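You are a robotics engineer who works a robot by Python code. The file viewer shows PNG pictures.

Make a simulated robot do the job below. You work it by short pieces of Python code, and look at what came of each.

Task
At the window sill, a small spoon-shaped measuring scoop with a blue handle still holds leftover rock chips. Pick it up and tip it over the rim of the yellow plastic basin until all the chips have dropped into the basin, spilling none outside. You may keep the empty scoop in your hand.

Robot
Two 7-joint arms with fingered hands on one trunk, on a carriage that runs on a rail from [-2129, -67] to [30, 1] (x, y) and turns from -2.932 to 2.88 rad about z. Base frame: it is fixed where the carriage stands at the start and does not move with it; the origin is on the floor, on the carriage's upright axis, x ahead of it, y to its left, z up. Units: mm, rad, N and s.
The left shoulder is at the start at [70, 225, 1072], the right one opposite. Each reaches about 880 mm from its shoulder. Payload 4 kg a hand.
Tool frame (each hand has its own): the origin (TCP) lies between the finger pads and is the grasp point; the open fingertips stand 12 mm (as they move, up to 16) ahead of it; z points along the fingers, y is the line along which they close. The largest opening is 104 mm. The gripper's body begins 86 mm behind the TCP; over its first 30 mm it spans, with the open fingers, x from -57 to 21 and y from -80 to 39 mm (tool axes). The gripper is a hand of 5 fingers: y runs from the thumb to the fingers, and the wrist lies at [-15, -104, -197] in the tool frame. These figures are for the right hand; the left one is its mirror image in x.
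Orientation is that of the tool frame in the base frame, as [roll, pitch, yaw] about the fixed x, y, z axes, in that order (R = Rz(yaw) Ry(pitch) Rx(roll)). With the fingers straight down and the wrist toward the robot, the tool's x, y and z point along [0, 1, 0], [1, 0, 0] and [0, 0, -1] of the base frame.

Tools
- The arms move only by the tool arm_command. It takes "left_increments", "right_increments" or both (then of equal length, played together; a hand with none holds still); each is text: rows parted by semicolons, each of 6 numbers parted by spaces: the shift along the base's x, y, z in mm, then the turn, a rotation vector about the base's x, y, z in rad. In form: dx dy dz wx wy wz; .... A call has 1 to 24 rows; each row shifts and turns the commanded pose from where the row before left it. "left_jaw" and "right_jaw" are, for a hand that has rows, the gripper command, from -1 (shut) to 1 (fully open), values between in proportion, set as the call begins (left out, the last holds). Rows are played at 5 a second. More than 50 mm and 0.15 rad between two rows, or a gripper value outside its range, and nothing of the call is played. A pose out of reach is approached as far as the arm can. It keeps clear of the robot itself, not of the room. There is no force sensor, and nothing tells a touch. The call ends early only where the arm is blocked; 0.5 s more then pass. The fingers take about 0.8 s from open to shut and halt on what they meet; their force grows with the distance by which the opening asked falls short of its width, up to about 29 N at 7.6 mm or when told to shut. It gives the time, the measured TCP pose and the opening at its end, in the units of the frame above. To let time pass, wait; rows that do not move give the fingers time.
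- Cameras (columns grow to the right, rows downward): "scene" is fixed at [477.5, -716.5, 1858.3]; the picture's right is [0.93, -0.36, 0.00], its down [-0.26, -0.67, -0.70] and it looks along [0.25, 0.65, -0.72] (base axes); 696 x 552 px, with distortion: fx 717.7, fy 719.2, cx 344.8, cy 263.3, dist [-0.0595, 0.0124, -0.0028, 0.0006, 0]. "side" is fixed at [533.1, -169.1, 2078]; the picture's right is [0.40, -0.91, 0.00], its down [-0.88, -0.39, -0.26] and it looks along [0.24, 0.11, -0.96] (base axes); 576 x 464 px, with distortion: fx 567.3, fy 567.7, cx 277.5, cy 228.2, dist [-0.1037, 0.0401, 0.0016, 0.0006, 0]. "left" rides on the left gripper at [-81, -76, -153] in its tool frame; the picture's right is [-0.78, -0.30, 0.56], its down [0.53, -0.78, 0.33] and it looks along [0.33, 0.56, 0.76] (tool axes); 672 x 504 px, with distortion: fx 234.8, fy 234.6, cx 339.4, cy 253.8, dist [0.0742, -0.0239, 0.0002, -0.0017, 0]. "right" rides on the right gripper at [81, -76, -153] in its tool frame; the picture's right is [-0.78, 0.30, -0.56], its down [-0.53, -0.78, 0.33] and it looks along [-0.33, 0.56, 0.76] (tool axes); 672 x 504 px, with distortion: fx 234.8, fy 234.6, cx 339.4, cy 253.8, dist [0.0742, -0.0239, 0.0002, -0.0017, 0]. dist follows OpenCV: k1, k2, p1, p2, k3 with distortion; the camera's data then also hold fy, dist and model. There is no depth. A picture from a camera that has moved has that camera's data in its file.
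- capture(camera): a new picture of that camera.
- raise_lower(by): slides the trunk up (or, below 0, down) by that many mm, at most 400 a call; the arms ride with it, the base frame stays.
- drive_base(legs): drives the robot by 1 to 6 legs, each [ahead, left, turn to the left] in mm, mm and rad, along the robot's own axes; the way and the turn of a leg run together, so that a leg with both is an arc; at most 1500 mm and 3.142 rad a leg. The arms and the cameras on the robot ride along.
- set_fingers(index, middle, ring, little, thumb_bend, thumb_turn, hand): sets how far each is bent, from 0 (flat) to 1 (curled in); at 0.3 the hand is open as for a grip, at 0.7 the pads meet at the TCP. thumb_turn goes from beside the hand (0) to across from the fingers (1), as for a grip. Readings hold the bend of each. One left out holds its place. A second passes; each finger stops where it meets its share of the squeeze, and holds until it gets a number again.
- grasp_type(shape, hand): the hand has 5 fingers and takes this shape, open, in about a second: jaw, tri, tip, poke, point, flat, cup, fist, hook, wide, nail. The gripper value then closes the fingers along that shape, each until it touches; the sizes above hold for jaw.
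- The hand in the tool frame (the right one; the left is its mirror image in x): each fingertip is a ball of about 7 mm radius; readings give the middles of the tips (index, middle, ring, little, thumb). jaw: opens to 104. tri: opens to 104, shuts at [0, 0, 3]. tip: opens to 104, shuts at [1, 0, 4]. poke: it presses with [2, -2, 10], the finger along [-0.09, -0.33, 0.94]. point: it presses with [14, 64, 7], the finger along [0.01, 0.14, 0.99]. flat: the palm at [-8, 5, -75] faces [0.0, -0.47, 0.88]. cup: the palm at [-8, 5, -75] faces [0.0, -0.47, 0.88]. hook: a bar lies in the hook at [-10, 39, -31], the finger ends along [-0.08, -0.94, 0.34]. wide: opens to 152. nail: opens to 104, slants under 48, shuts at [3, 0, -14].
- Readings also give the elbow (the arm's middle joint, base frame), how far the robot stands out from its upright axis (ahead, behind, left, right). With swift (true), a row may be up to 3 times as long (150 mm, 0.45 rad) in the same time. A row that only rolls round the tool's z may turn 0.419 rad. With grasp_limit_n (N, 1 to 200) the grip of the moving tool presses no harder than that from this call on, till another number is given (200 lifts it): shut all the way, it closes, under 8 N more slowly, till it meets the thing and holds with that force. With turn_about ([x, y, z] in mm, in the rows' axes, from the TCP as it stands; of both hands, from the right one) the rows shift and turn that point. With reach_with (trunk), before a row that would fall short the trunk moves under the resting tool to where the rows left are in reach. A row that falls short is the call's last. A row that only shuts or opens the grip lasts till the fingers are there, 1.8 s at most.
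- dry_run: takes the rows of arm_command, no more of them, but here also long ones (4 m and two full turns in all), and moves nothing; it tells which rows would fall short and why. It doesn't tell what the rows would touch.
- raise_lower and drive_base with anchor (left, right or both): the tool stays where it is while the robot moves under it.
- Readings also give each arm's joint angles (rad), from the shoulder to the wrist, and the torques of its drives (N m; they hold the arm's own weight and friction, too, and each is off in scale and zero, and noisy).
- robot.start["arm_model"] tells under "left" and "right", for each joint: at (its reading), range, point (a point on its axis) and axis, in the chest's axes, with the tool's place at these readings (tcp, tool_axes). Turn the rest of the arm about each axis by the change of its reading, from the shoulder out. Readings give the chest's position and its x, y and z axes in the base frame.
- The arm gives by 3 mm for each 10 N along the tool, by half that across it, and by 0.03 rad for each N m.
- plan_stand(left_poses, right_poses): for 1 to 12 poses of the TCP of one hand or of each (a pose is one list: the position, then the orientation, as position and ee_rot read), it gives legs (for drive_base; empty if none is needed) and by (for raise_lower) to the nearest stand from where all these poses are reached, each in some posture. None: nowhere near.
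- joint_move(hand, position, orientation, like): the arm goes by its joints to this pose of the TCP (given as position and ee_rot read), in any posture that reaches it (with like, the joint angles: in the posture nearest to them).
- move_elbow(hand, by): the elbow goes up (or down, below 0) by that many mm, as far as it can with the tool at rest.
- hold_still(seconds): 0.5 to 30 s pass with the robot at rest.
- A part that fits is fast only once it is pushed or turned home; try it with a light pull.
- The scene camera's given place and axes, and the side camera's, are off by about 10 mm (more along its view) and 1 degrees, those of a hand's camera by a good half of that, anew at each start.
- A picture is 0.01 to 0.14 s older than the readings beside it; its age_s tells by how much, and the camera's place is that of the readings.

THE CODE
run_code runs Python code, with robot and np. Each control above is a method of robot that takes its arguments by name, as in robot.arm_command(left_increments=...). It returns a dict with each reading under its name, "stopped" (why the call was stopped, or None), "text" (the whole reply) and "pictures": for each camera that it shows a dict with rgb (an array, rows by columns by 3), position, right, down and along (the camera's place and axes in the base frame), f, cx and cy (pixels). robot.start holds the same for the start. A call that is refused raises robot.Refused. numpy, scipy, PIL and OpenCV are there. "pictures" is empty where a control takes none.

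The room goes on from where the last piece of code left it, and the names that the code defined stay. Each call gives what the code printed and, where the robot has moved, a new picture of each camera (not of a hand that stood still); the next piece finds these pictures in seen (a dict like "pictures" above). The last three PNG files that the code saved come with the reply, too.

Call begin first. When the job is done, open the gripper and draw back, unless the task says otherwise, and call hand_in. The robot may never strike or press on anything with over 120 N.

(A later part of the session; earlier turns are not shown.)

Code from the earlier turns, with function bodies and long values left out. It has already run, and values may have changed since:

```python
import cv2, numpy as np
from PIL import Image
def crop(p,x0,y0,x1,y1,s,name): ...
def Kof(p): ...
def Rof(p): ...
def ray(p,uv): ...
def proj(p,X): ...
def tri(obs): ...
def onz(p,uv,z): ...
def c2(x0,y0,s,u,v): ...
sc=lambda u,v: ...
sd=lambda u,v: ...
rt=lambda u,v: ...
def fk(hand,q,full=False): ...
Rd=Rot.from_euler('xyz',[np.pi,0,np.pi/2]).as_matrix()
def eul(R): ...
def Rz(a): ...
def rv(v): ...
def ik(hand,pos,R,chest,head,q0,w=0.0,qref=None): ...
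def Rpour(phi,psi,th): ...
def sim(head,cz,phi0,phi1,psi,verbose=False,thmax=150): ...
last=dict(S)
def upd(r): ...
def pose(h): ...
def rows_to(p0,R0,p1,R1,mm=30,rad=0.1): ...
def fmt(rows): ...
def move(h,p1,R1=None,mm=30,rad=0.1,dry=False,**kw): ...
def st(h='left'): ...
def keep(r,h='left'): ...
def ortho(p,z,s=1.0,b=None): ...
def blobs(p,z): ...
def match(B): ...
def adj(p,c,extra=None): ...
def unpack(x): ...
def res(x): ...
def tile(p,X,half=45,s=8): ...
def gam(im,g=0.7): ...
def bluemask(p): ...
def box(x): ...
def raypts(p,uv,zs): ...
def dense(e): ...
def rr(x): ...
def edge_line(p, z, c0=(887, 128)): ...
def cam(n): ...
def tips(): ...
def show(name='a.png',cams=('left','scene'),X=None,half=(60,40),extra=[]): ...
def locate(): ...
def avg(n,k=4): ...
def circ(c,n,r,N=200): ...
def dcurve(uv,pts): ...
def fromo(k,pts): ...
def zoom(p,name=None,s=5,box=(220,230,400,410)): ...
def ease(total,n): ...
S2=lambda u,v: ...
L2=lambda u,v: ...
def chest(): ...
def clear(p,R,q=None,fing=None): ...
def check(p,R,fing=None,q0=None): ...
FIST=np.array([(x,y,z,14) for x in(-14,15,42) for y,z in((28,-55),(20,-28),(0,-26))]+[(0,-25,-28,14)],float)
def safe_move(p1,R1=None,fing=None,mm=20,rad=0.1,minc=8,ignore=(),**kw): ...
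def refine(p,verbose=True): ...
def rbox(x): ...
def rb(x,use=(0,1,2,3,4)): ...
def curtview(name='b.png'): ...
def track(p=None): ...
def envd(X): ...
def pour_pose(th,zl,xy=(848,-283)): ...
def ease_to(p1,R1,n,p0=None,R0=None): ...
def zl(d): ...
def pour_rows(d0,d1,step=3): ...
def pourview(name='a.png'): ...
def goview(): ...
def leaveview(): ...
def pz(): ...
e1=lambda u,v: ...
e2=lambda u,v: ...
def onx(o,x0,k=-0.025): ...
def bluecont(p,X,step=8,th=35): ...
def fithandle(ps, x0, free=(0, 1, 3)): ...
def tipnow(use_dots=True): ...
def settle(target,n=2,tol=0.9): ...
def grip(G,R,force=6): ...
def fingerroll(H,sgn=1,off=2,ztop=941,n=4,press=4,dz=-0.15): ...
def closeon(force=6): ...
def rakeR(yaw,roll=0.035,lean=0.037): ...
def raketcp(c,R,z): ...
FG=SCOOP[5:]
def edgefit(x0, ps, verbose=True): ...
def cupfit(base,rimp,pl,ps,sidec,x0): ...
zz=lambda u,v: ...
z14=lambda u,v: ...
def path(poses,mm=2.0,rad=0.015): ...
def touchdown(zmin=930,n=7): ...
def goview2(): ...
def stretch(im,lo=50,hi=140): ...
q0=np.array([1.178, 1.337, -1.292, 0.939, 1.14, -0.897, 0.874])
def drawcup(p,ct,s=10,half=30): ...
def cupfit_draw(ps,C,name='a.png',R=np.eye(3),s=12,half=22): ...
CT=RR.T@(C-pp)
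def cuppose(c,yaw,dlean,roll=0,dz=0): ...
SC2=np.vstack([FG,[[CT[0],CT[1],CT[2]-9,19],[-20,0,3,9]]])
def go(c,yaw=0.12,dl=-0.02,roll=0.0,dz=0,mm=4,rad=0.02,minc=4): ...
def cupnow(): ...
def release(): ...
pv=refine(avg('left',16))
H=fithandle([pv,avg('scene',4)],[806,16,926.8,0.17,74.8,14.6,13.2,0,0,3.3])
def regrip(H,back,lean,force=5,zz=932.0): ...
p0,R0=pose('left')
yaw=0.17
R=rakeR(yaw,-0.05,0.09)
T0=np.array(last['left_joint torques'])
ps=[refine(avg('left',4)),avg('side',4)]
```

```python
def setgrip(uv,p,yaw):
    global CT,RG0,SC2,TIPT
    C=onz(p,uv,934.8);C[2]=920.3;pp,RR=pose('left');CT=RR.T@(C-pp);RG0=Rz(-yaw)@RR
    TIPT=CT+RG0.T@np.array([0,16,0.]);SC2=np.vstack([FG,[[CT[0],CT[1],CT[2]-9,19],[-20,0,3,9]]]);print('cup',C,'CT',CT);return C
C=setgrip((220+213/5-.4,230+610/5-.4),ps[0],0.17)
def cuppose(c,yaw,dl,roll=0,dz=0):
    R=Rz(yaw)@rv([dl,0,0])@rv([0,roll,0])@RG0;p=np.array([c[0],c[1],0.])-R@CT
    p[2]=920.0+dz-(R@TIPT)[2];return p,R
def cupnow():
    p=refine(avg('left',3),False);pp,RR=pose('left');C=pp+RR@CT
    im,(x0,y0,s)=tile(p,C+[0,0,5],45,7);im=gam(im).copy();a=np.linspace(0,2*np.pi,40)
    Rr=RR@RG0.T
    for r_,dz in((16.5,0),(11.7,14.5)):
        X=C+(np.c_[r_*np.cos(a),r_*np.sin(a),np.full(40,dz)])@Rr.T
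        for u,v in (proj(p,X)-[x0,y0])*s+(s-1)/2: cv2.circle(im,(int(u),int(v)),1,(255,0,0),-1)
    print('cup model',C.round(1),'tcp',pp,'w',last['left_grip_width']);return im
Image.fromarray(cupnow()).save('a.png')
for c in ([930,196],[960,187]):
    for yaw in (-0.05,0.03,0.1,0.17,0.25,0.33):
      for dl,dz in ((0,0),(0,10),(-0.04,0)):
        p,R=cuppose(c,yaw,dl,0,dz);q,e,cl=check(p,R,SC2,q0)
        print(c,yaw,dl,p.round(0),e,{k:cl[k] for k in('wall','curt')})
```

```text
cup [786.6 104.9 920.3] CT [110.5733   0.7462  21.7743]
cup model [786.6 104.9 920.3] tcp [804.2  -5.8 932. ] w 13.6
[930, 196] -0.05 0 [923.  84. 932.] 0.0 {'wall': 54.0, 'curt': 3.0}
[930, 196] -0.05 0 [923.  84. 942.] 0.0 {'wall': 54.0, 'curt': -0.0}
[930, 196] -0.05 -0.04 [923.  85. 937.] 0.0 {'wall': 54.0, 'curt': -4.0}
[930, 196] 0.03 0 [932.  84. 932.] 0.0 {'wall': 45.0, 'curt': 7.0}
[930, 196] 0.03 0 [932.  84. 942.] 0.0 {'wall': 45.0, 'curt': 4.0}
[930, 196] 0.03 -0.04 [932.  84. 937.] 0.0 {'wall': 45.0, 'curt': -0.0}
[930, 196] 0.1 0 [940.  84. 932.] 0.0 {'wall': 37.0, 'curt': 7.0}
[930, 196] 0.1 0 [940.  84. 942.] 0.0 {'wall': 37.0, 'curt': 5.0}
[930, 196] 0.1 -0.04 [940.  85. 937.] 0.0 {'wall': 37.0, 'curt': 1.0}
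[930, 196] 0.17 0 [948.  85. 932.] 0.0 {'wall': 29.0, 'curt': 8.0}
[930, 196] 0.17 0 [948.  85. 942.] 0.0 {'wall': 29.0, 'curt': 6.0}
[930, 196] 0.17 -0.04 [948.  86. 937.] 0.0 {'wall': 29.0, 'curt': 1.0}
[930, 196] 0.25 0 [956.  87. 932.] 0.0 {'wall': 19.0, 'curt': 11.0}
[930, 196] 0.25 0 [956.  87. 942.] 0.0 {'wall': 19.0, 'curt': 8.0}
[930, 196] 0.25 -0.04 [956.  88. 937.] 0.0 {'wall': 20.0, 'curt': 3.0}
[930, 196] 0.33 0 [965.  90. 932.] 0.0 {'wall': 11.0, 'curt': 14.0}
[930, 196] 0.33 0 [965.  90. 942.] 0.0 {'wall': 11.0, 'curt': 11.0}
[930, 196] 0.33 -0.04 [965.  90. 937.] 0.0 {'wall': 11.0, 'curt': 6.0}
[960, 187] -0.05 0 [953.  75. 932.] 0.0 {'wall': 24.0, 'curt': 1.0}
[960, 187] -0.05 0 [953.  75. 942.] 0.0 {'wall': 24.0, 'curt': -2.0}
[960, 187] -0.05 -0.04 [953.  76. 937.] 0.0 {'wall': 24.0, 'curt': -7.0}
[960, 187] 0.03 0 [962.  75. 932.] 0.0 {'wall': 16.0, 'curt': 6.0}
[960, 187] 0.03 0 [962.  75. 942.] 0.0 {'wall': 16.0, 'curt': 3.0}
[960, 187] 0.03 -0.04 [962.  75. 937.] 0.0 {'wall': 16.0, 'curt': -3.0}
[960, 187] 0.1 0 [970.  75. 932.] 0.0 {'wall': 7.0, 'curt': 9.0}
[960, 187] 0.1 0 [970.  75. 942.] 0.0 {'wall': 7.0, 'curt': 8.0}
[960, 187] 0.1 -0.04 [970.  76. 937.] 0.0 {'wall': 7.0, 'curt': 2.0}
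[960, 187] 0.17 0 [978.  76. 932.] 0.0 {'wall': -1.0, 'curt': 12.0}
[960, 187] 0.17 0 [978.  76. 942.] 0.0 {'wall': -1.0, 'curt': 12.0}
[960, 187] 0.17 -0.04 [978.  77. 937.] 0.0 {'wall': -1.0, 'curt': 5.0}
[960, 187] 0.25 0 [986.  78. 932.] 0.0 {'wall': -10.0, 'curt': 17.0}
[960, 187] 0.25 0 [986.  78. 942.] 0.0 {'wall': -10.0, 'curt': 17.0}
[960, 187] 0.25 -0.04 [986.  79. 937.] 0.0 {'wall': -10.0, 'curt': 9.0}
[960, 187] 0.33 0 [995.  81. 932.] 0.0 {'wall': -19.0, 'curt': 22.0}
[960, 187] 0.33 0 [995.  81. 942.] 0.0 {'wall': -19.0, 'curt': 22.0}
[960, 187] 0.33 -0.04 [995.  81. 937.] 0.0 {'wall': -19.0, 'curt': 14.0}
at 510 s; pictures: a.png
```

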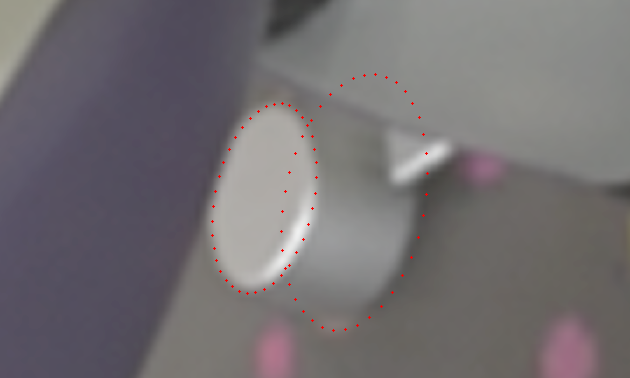

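```python
S1=[(961,187,0.09,0),(961,176,0.07,-0.04),(956,155,-0.05,-0.07),(947,135,-0.25,-0.08),(940,115,-0.3,-0.08),(931,90,-0.5,-0.07),(912,70,-0.8,-0.06),(890,56,-1.0,-0.06)]
S2=[(930,196,0.27,0),(931,190,0.27,-0.03),(934,178,0.27,-0.07),(935,165,0.15,-0.08),(926,147,-0.15,-0.08),(914,126,-0.35,-0.09),(907,107,-0.35,-0.09)]
def chkpath(S):
    q=q0
    for x,y,yaw,dl in S:
        p,R=cuppose([x,y],yaw,dl);q,e,cl=check(p,R,SC2,q);print((x,y,yaw,dl),p.round(0),e,{k:cl[k] for k in('wall','curt','basin')},q.round(2))
chkpath(S1);print();chkpath(S2);print();chkpath([(787,105,0.17,0),(850,115,0.12,0),(900,125,0.12,0),(950,160,0.12,0)])
```

```text
(961, 187, 0.09, 0) [970.  75. 932.] 0.0 {'wall': 8.0, 'curt': 8.0, 'basin': 71.0} [ 1.19  1.35 -1.32  0.9   1.06 -0.92  0.76]
(961, 176, 0.07, -0.04) [967.  65. 937.] 0.0 {'wall': 10.0, 'curt': 10.0, 'basin': 72.0} [ 1.19  1.36 -1.31  0.92  1.08 -0.91  0.76]
(956, 155, -0.05, -0.07) [949.  44. 941.] 0.0 {'wall': 29.0, 'curt': 19.0, 'basin': 68.0} [ 1.17  1.43 -1.31  1.05  1.14 -0.86  0.71]
(947, 135, -0.25, -0.08) [918.  28. 942.] 0.0 {'wall': 56.0, 'curt': 29.0, 'basin': 75.0} [ 1.14  1.51 -1.33  1.21  1.25 -0.78  0.57]
(940, 115, -0.3, -0.08) [906.  10. 942.] 0.0 {'wall': 64.0, 'curt': 47.0, 'basin': 67.0} [ 1.14  1.52 -1.33  1.27  1.24 -0.78  0.57]
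(931, 90, -0.5, -0.07) [877.  -7. 941.] 0.0 {'wall': 74.0, 'curt': 64.0, 'basin': 78.0} [ 1.13  1.57 -1.34  1.37  1.35 -0.71  0.38]
(912, 70, -0.8, -0.06) [831.  -6. 939.] 0.0 {'wall': 94.0, 'curt': 74.0, 'basin': 79.0} [ 1.13  1.67 -1.4   1.48  1.63 -0.63 -0.04]
(890, 56, -1.0, -0.06) [796.  -3. 939.] 0.0 {'wall': 116.0, 'curt': 82.0, 'basin': 86.0} [ 1.16  1.74 -1.45  1.56  1.85 -0.62 -0.37]

(930, 196, 0.27, 0) [959.  88. 932.] 0.0 {'wall': 17.0, 'curt': 11.0, 'basin': 73.0} [ 1.19  1.36 -1.33  0.95  0.97 -1.04  0.99]
(931, 190, 0.27, -0.03) [959.  82. 936.] 0.0 {'wall': 17.0, 'curt': 11.0, 'basin': 74.0} [ 1.19  1.37 -1.33  0.96  0.98 -1.03  0.99]
(934, 178, 0.27, -0.07) [962.  71. 941.] 0.0 {'wall': 14.0, 'curt': 16.0, 'basin': 74.0} [ 1.2   1.36 -1.32  0.95  0.99 -1.02  1.  ]
(935, 165, 0.15, -0.08) [950.  55. 942.] 0.0 {'wall': 28.0, 'curt': 22.0, 'basin': 67.0} [ 1.18  1.41 -1.32  1.05  1.03 -0.96  0.95]
(926, 147, -0.15, -0.08) [908.  38. 942.] 0.0 {'wall': 70.0, 'curt': 35.0, 'basin': 75.0} [ 1.15  1.55 -1.35  1.29  1.15 -0.82  0.76]
(914, 126, -0.35, -0.09) [875.  23. 943.] 0.0 {'wall': 89.0, 'curt': 39.0, 'basin': 91.0} [ 1.13  1.63 -1.37  1.41  1.26 -0.73  0.59]
(907, 107, -0.35, -0.09) [868.   4. 943.] 0.0 {'wall': 97.0, 'curt': 51.0, 'basin': 78.0} [ 1.14  1.61 -1.36  1.45  1.21 -0.76  0.65]

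(787, 105, 0.17, 0) [805.  -6. 932.] 0.0 {'wall': 175.0, 'curt': 93.0, 'basin': 24.0} [ 1.12  1.54 -1.35  1.72  0.81 -1.3   1.45]
(850, 115, 0.12, 0) [862.   4. 932.] 0.0 {'wall': 118.0, 'curt': 44.0, 'basin': 17.0} [ 1.14  1.48 -1.33  1.49  0.86 -1.17  1.25]
(900, 125, 0.12, 0) [912.  14. 932.] 0.0 {'wall': 67.0, 'curt': 34.0, 'basin': 17.0} [ 1.16  1.4  -1.32  1.24  0.9  -1.1   1.09]
(950, 160, 0.12, 0) [962.  49. 932.] 0.0 {'wall': 16.0, 'curt': 38.0, 'basin': 45.0} [ 1.18  1.32 -1.3   0.94  0.98 -0.99  0.86]
at 510 s; pictures: none, as the robot has not moved
```

```python
go([787,105],0.17,0,0,16,mm=3)
go([890,125],0.12,0,0,17,mm=14)
go([945,160],0.1,0,0,17,mm=12)
go([958,181],0.09,0,0,14,mm=5)
a=cupnow();curtview('b.png');Image.fromarray(a).save('a.png')
```

```text
cup model [959.7 179.8 938.2] tcp [967.6  67.9 949.5] w 12.6
at 516 s; pictures: scene, left, side, b.png, a.png
```

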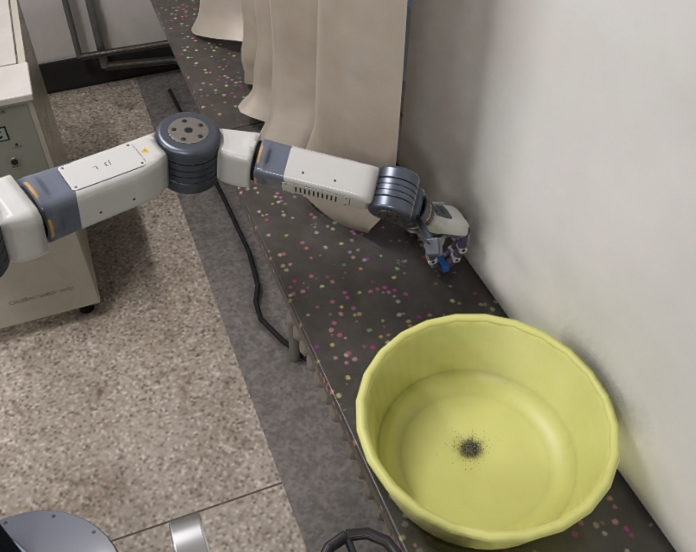

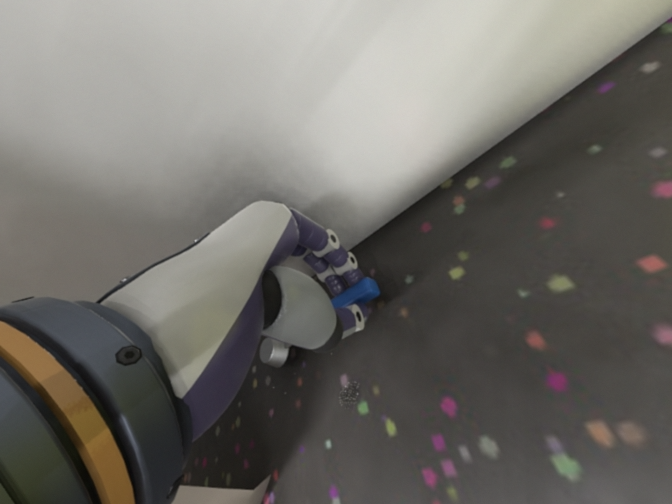

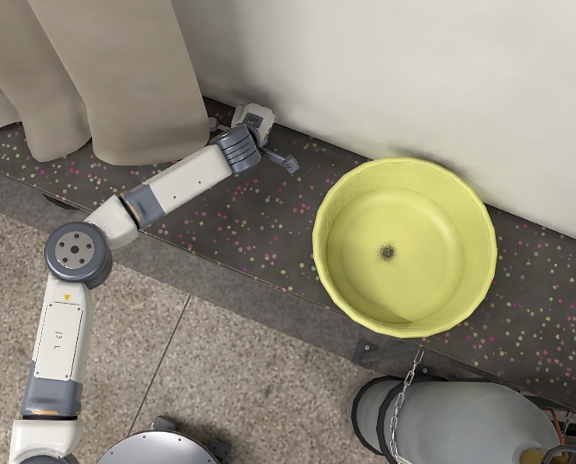

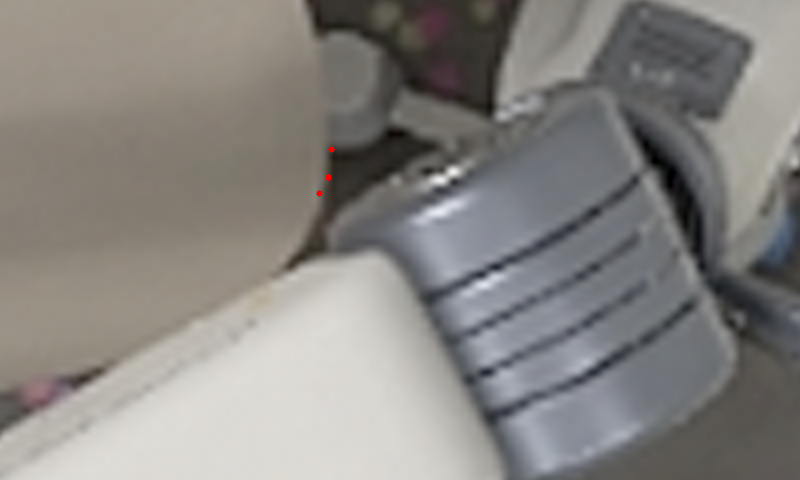

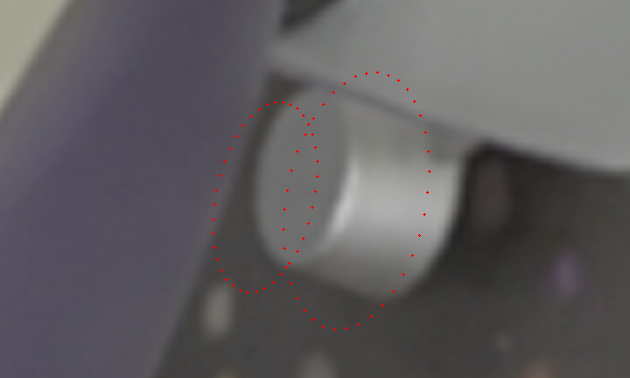

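```python
go([959.5,187.5],0.09,0,0,11,mm=2)
go([959.5,187.5],0.09,0,0,0.5,mm=1.5)
a=cupnow()
def stroke(S,dz0=0,dz1=-2,mm=2.5,roll=0,off=(0,0)):
    P=[cuppose([x+off[0],y+off[1]],yaw,dl,roll,dz0+(dz1-dz0)*i/max(1,len(S)-1)) for i,(x,y,yaw,dl) in enumerate(S)]
    path(P,mm=mm,rad=0.025)
stroke(S1[1:4],0,-1,off=(-1,0));b=cupnow()
stroke(S1[4:],-1,-2,off=(-1,0));c=cupnow()
Image.fromarray(np.hstack([a,b,c])).save('a.png')
```

```text
cup model [959.6 187.2 920.8] tcp [968.5  75.5 932.6] w 12.7
cup model [947.6 134.2 920. ] tcp [918.5  27.2 940.1] w 13.1
cup model [885.6  53.9 919. ] tcp [791.4  -5.1 937.5] w 13.1
at 539 s; pictures: scene, left, side, a.png
```

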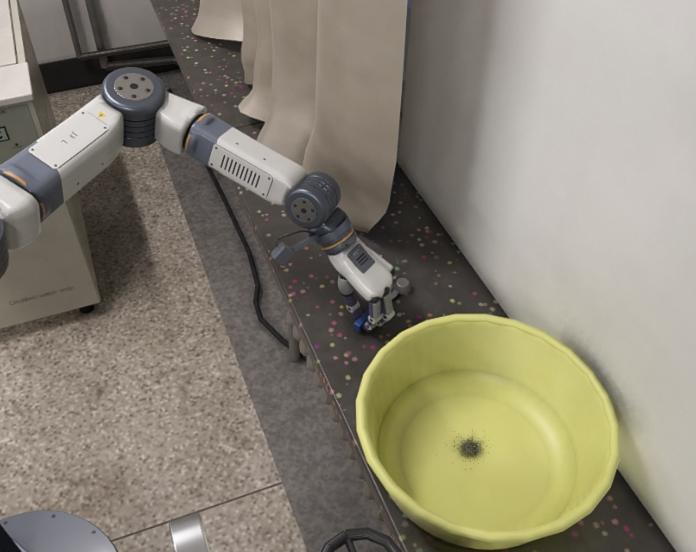

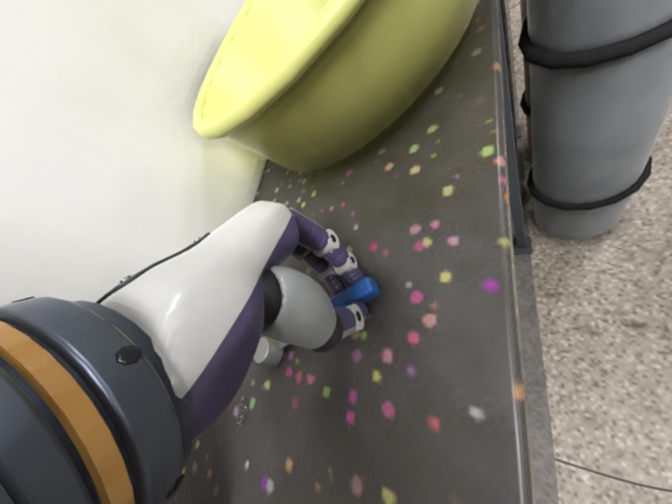

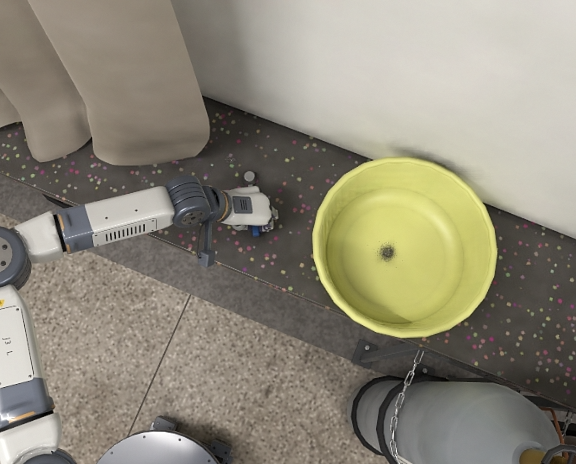

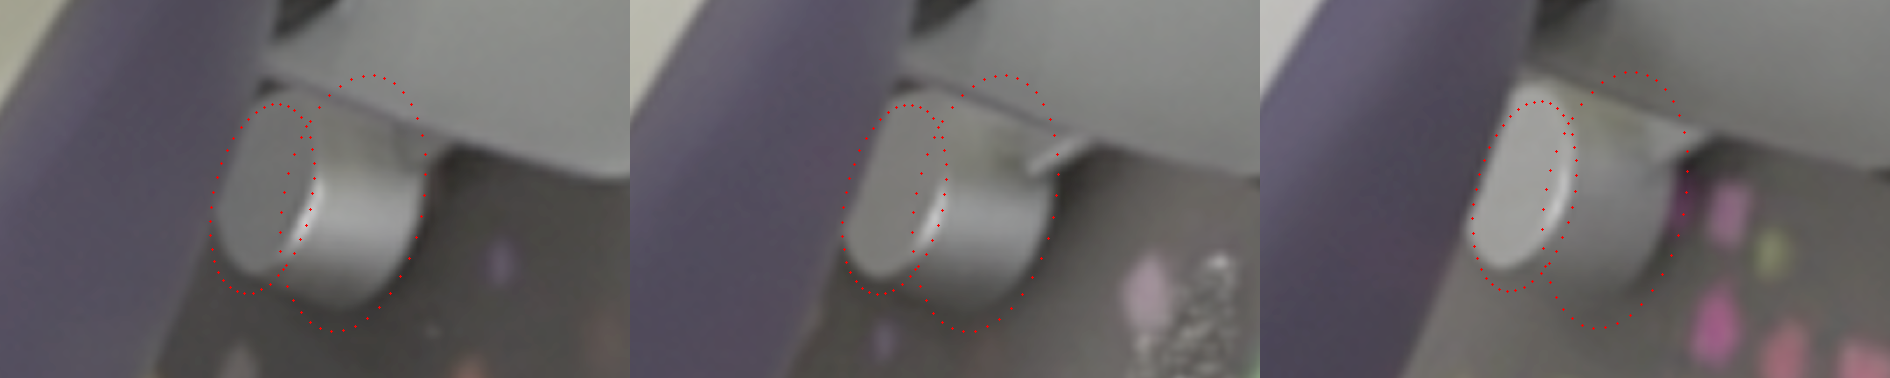

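```python
CT[1]+=3;TIPT[1]+=3
go([885.6,54],-1.0,-0.04,0,17,mm=2.5)
go([895,90],-0.45,-0.01,0,20,mm=12,rad=0.07)
go([915,140],0.15,0,0,19,mm=12,rad=0.07)
a=cupnow()
go([929,188],0.27,0,0,14,mm=7,rad=0.04)
b=cupnow();curtview('b.png');Image.fromarray(np.hstack([a,b])).save('a.png')
```

```text
cup model [916.2 138.5 939.7] tcp [928.6  27.1 951.6] w 13.1
cup model [929.3 188.6 933.2] tcp [954.9  79.5 945.6] w 13.1
at 549 s; pictures: scene, left, side, b.png, a.png
```

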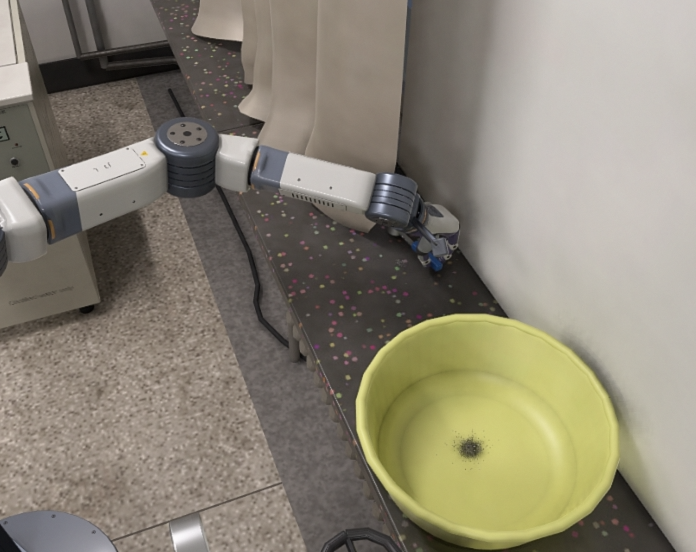

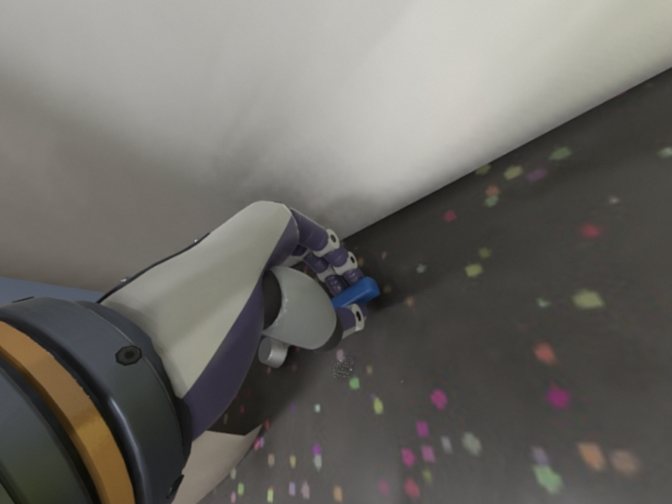

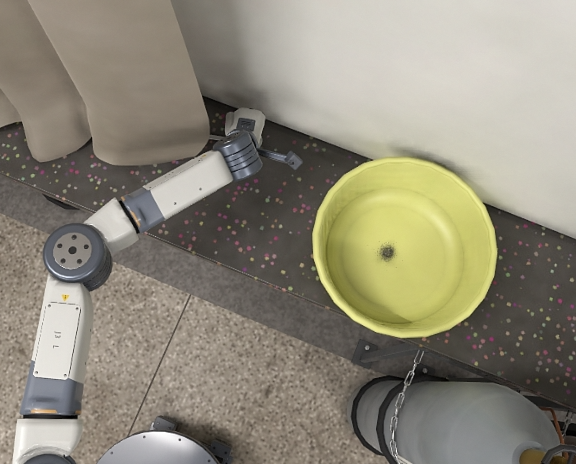

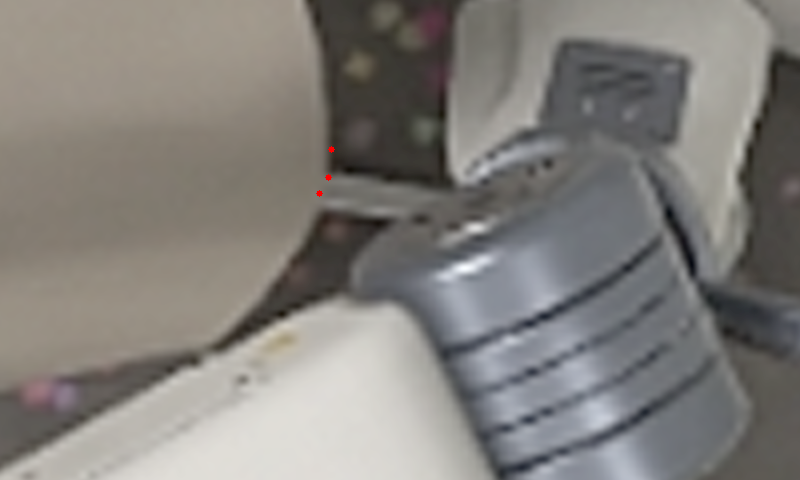

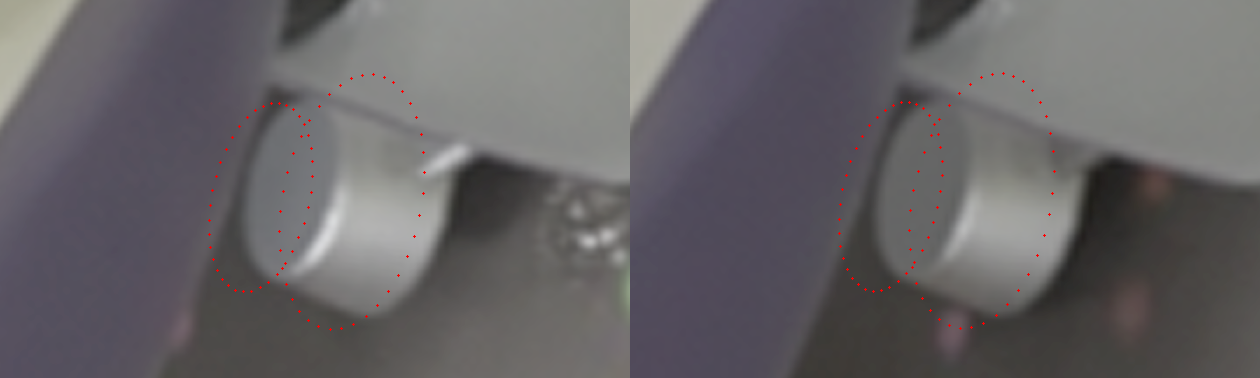

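```python
go([930,197],0.27,0,0,12.5,mm=2.5)
go([930,197],0.27,0,0,0.5,mm=1.5)
a=cupnow()
stroke(S2[1:5],0,-1);b=cupnow()
stroke(S2[5:],-1.2,-1.5);c=cupnow()
Image.fromarray(np.hstack([a,b,c])).save('a.png')
```

```text
cup model [930.1 195.2 921.2] tcp [956.1  86.1 933. ] w 13.1
cup model [924.7 146.1 921.5] tcp [903.3  37.3 942. ] w 13.1
cup model [910.3 108.5 920.9] tcp [868.1   6.2 942.5] w 13.1
at 565 s; pictures: scene, left, side, a.png
```

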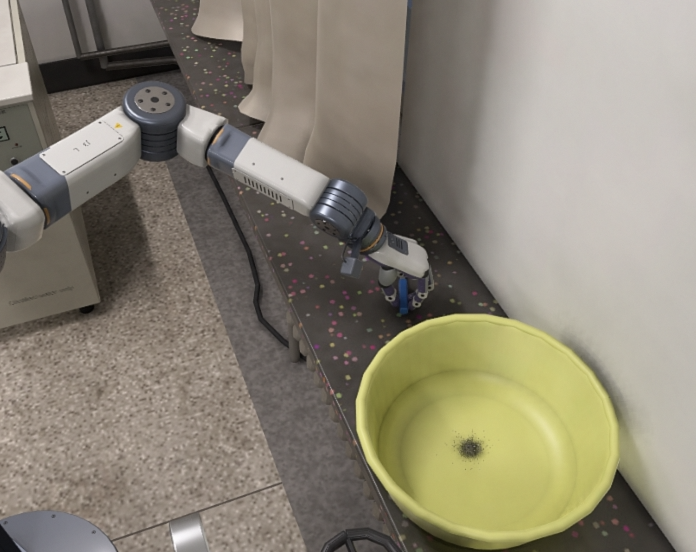

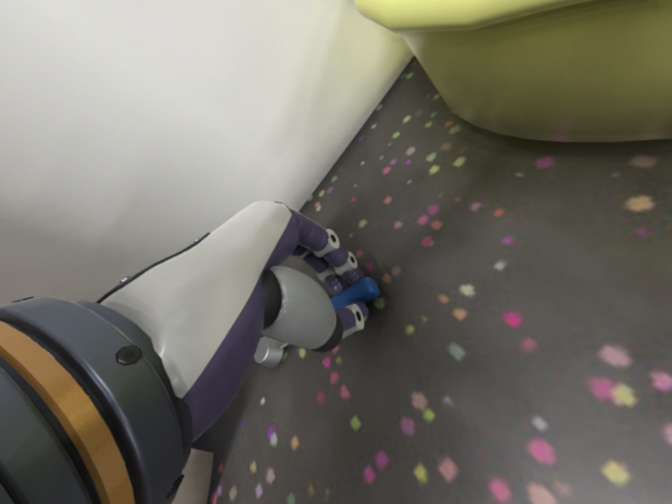

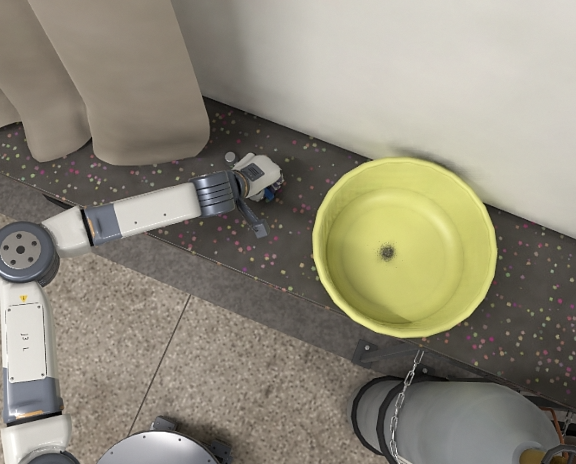

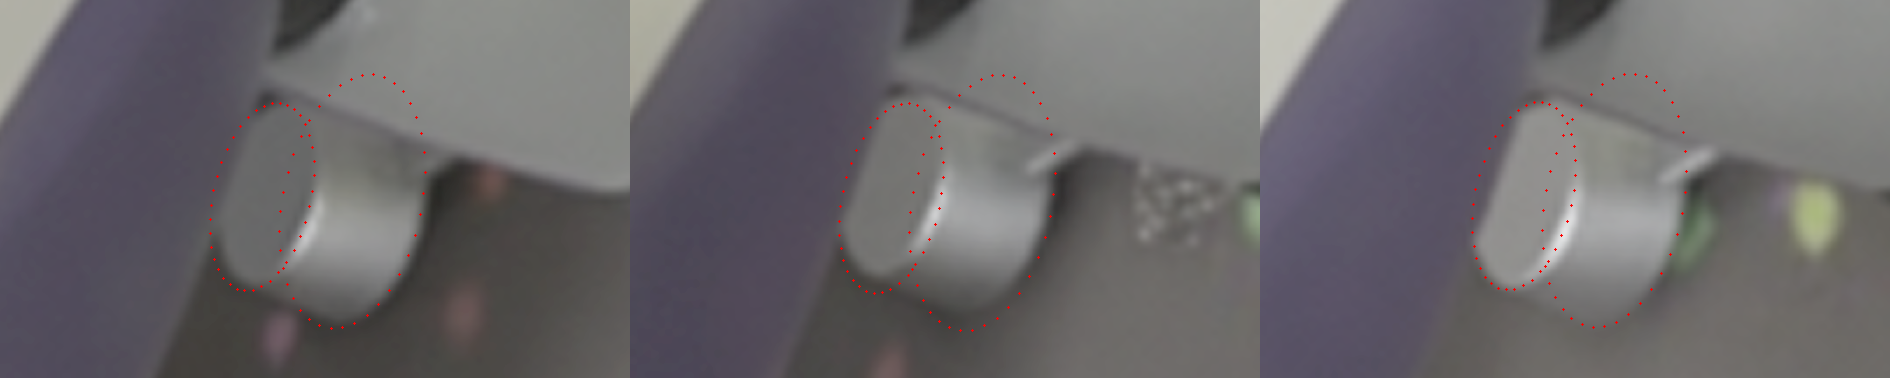

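```python
S3=[(906,92,-0.25,-0.07),(901,73,-0.3,-0.08),(894,57,-0.55,-0.07),(882,46,-1.0,-0.055),(863,41,-1.4,-0.05),(840,40,-1.57,-0.05),(800,40,-1.57,-0.05)]
chkpath(S3)
stroke(S3[:3],-2,-2.5);a=cupnow()
stroke(S3[3:],-2.5,-3);b=cupnow()
Image.fromarray(np.hstack([a,b])).save('a.png')
```

```text
(906, 92, -0.25, -0.07) [874. -14. 941.] 0.0 {'wall': 102.0, 'curt': 62.0, 'basin': 49.0} [ 1.13  1.54 -1.34  1.44  1.06 -0.85  0.84]
(901, 73, -0.3, -0.08) [864. -32. 942.] 0.0 {'wall': 107.0, 'curt': 78.0, 'basin': 47.0} [ 1.13  1.53 -1.33  1.47  1.07 -0.84  0.83]
(894, 57, -0.55, -0.07) [832. -35. 941.] 0.0 {'wall': 115.0, 'curt': 92.0, 'basin': 53.0} [ 1.12  1.61 -1.36  1.57  1.22 -0.72  0.56]
(882, 46, -1.0, -0.055) [786. -10. 939.] 0.0 {'wall': 126.0, 'curt': 95.0, 'basin': 81.0} [ 1.2   1.74 -1.5   1.62  1.77 -0.6  -0.29]
(863, 41, -1.4, -0.05) [753.  26. 938.] 0.0 {'wall': 144.0, 'curt': 66.0, 'basin': 124.0} [ 1.37  1.82 -1.65  1.56  2.2  -0.8  -1.03]
(840, 40, -1.57, -0.05) [729.  44. 938.] 0.0 {'wall': 167.0, 'curt': 62.0, 'basin': 141.0} [ 1.4   1.86 -1.69  1.57  2.27 -0.92 -1.24]
(800, 40, -1.57, -0.05) [689.  44. 938.] 0.0 {'wall': 207.0, 'curt': 97.0, 'basin': 154.0} [ 1.38  1.95 -1.69  1.74  2.23 -0.85 -1.17]
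cup model [894.2  57.  917.6] tcp [832.4 -35.2 937.2] w 13.1
cup model [799.6  39.7 919.3] tcp [688.3  43.9 937. ] w 13.1
at 588 s; pictures: scene, left, side, a.png
```

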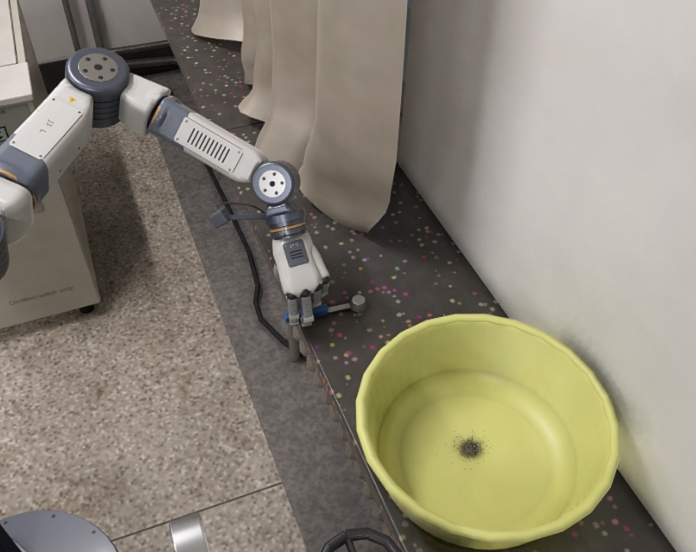

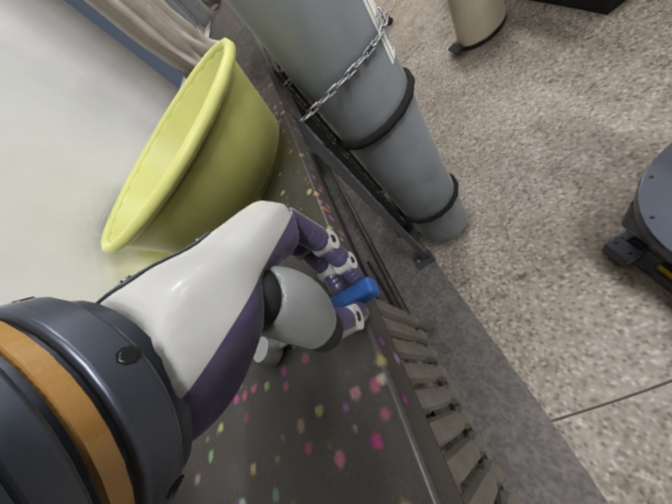

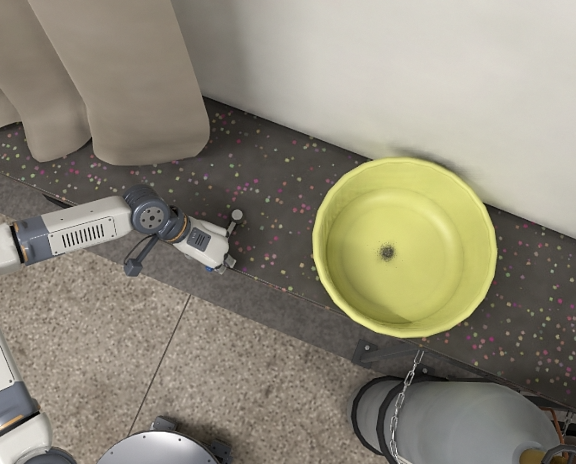

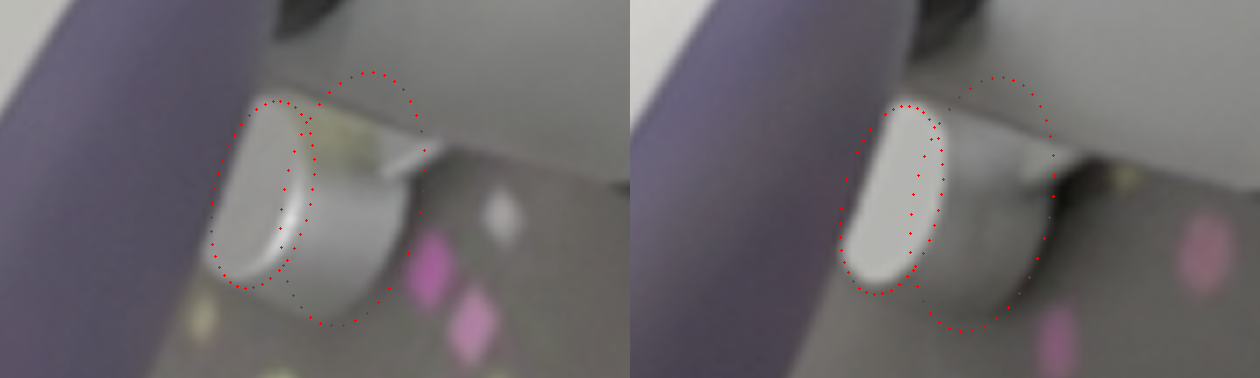

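```python
go([799.6,39.7],-1.57,-0.04,0,18,mm=2.5)
go([790,110],-0.8,-0.01,0,22,mm=14,rad=0.09)
go([745,190],0.17,0,0,18,mm=14,rad=0.09)
go([745,190],0.17,0,0,0.5,mm=2)
release()
upd(robot.grasp_type(shape='fist',hand='left'))
pv=goview();pv=refine(avg('left',16))
Image.fromarray(stretch(ortho(pv,920.7,4.5,(780,1010,0,230)),20,130)).save('a.png')
```

```text
refine 28 0.64 [ 0.0423  0.7485  0.6198 -0.0012 -0.0005 -0.0001]
refine 31 0.96 [-0.0073  0.8767  0.6562 -0.0019 -0.0008 -0.    ]
at 609 s; pictures: scene, left, side, a.png
```

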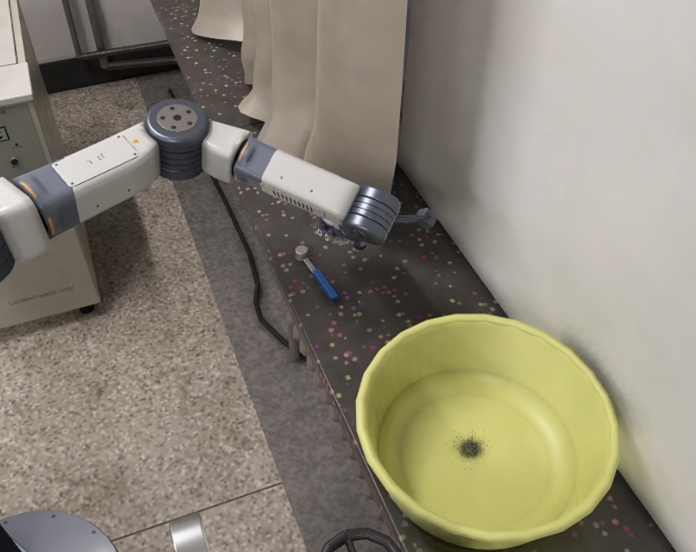

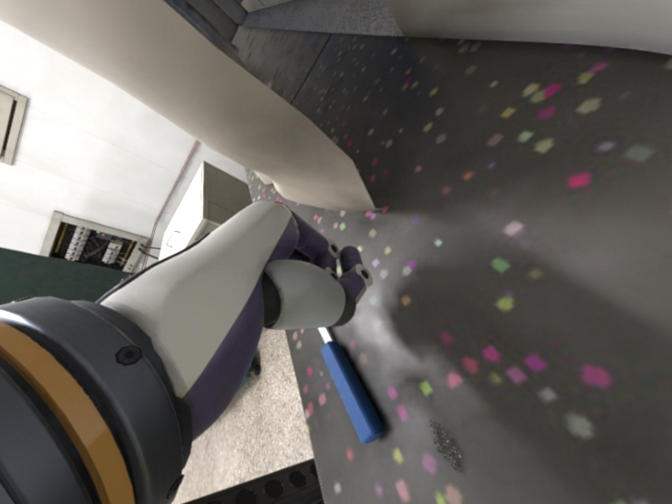

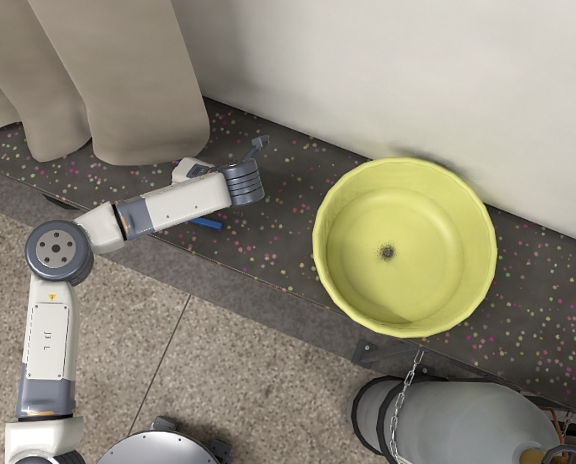

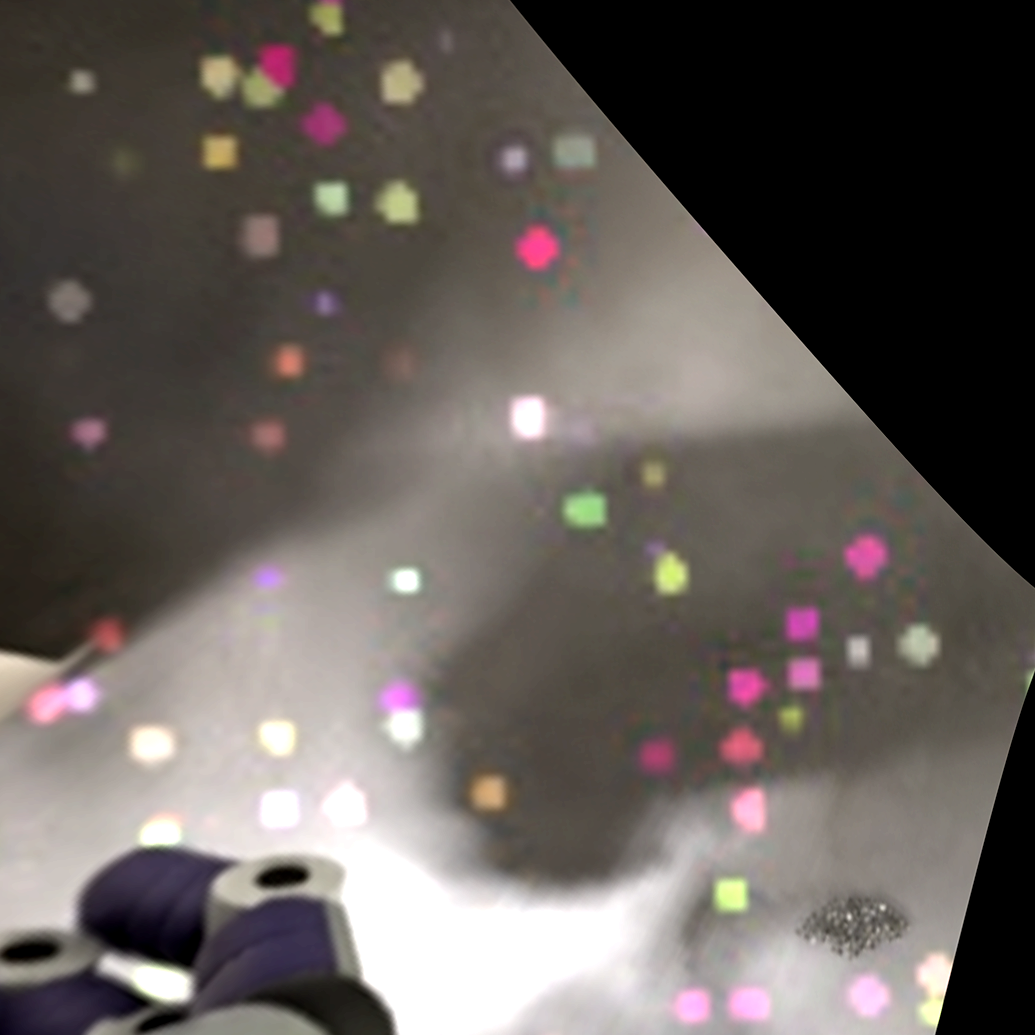

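```python
leaveview()
safe_move([800,45,975],Rd,FIST,mm=20)
upd(robot.grasp_type(shape='nail',hand='left'))
upd(robot.arm_command(left_increments='0 0 0 0 0 0;0 0 0 0 0 0',left_jaw=-0.52,grasp_limit_n=5));upd(robot.hold_still(seconds=0.5))
print(last['left_fingertips'],last['left_grip_width'])
move('left',[804.5,42.5,935],Rd,mm=8)
print(tips().round(1))
pL=refine(avg('left',4));zoom(pL,'a.png',s=7,box=(270,220,420,360))
Image.fromarray(np.hstack([gam(tile(avg('scene',4),[804,40,940],40,10)[0]),gam(tile(avg('side',4),[804,40,940],40,10)[0])])).save('b.png')
```

```text
[[-3.5, 19.8, -12.8], [9.0, -3.3, -47.4], [25.0, -7.2, -54.9], [35.8, -8.3, -61.7], [-2.0, -19.7, -15.4]] 24.6
[[825.1  36.7 947.9]
 [802.   49.3 982.5]
 [798.1  65.3 989.9]
 [797.   76.1 996.7]
 [785.6  38.1 950.5]]
refine 50 0.17 [ 0.362  -0.8529  1.3499 -0.0008  0.001  -0.0022]
at 618 s; pictures: scene, left, side, a.png, b.png
```

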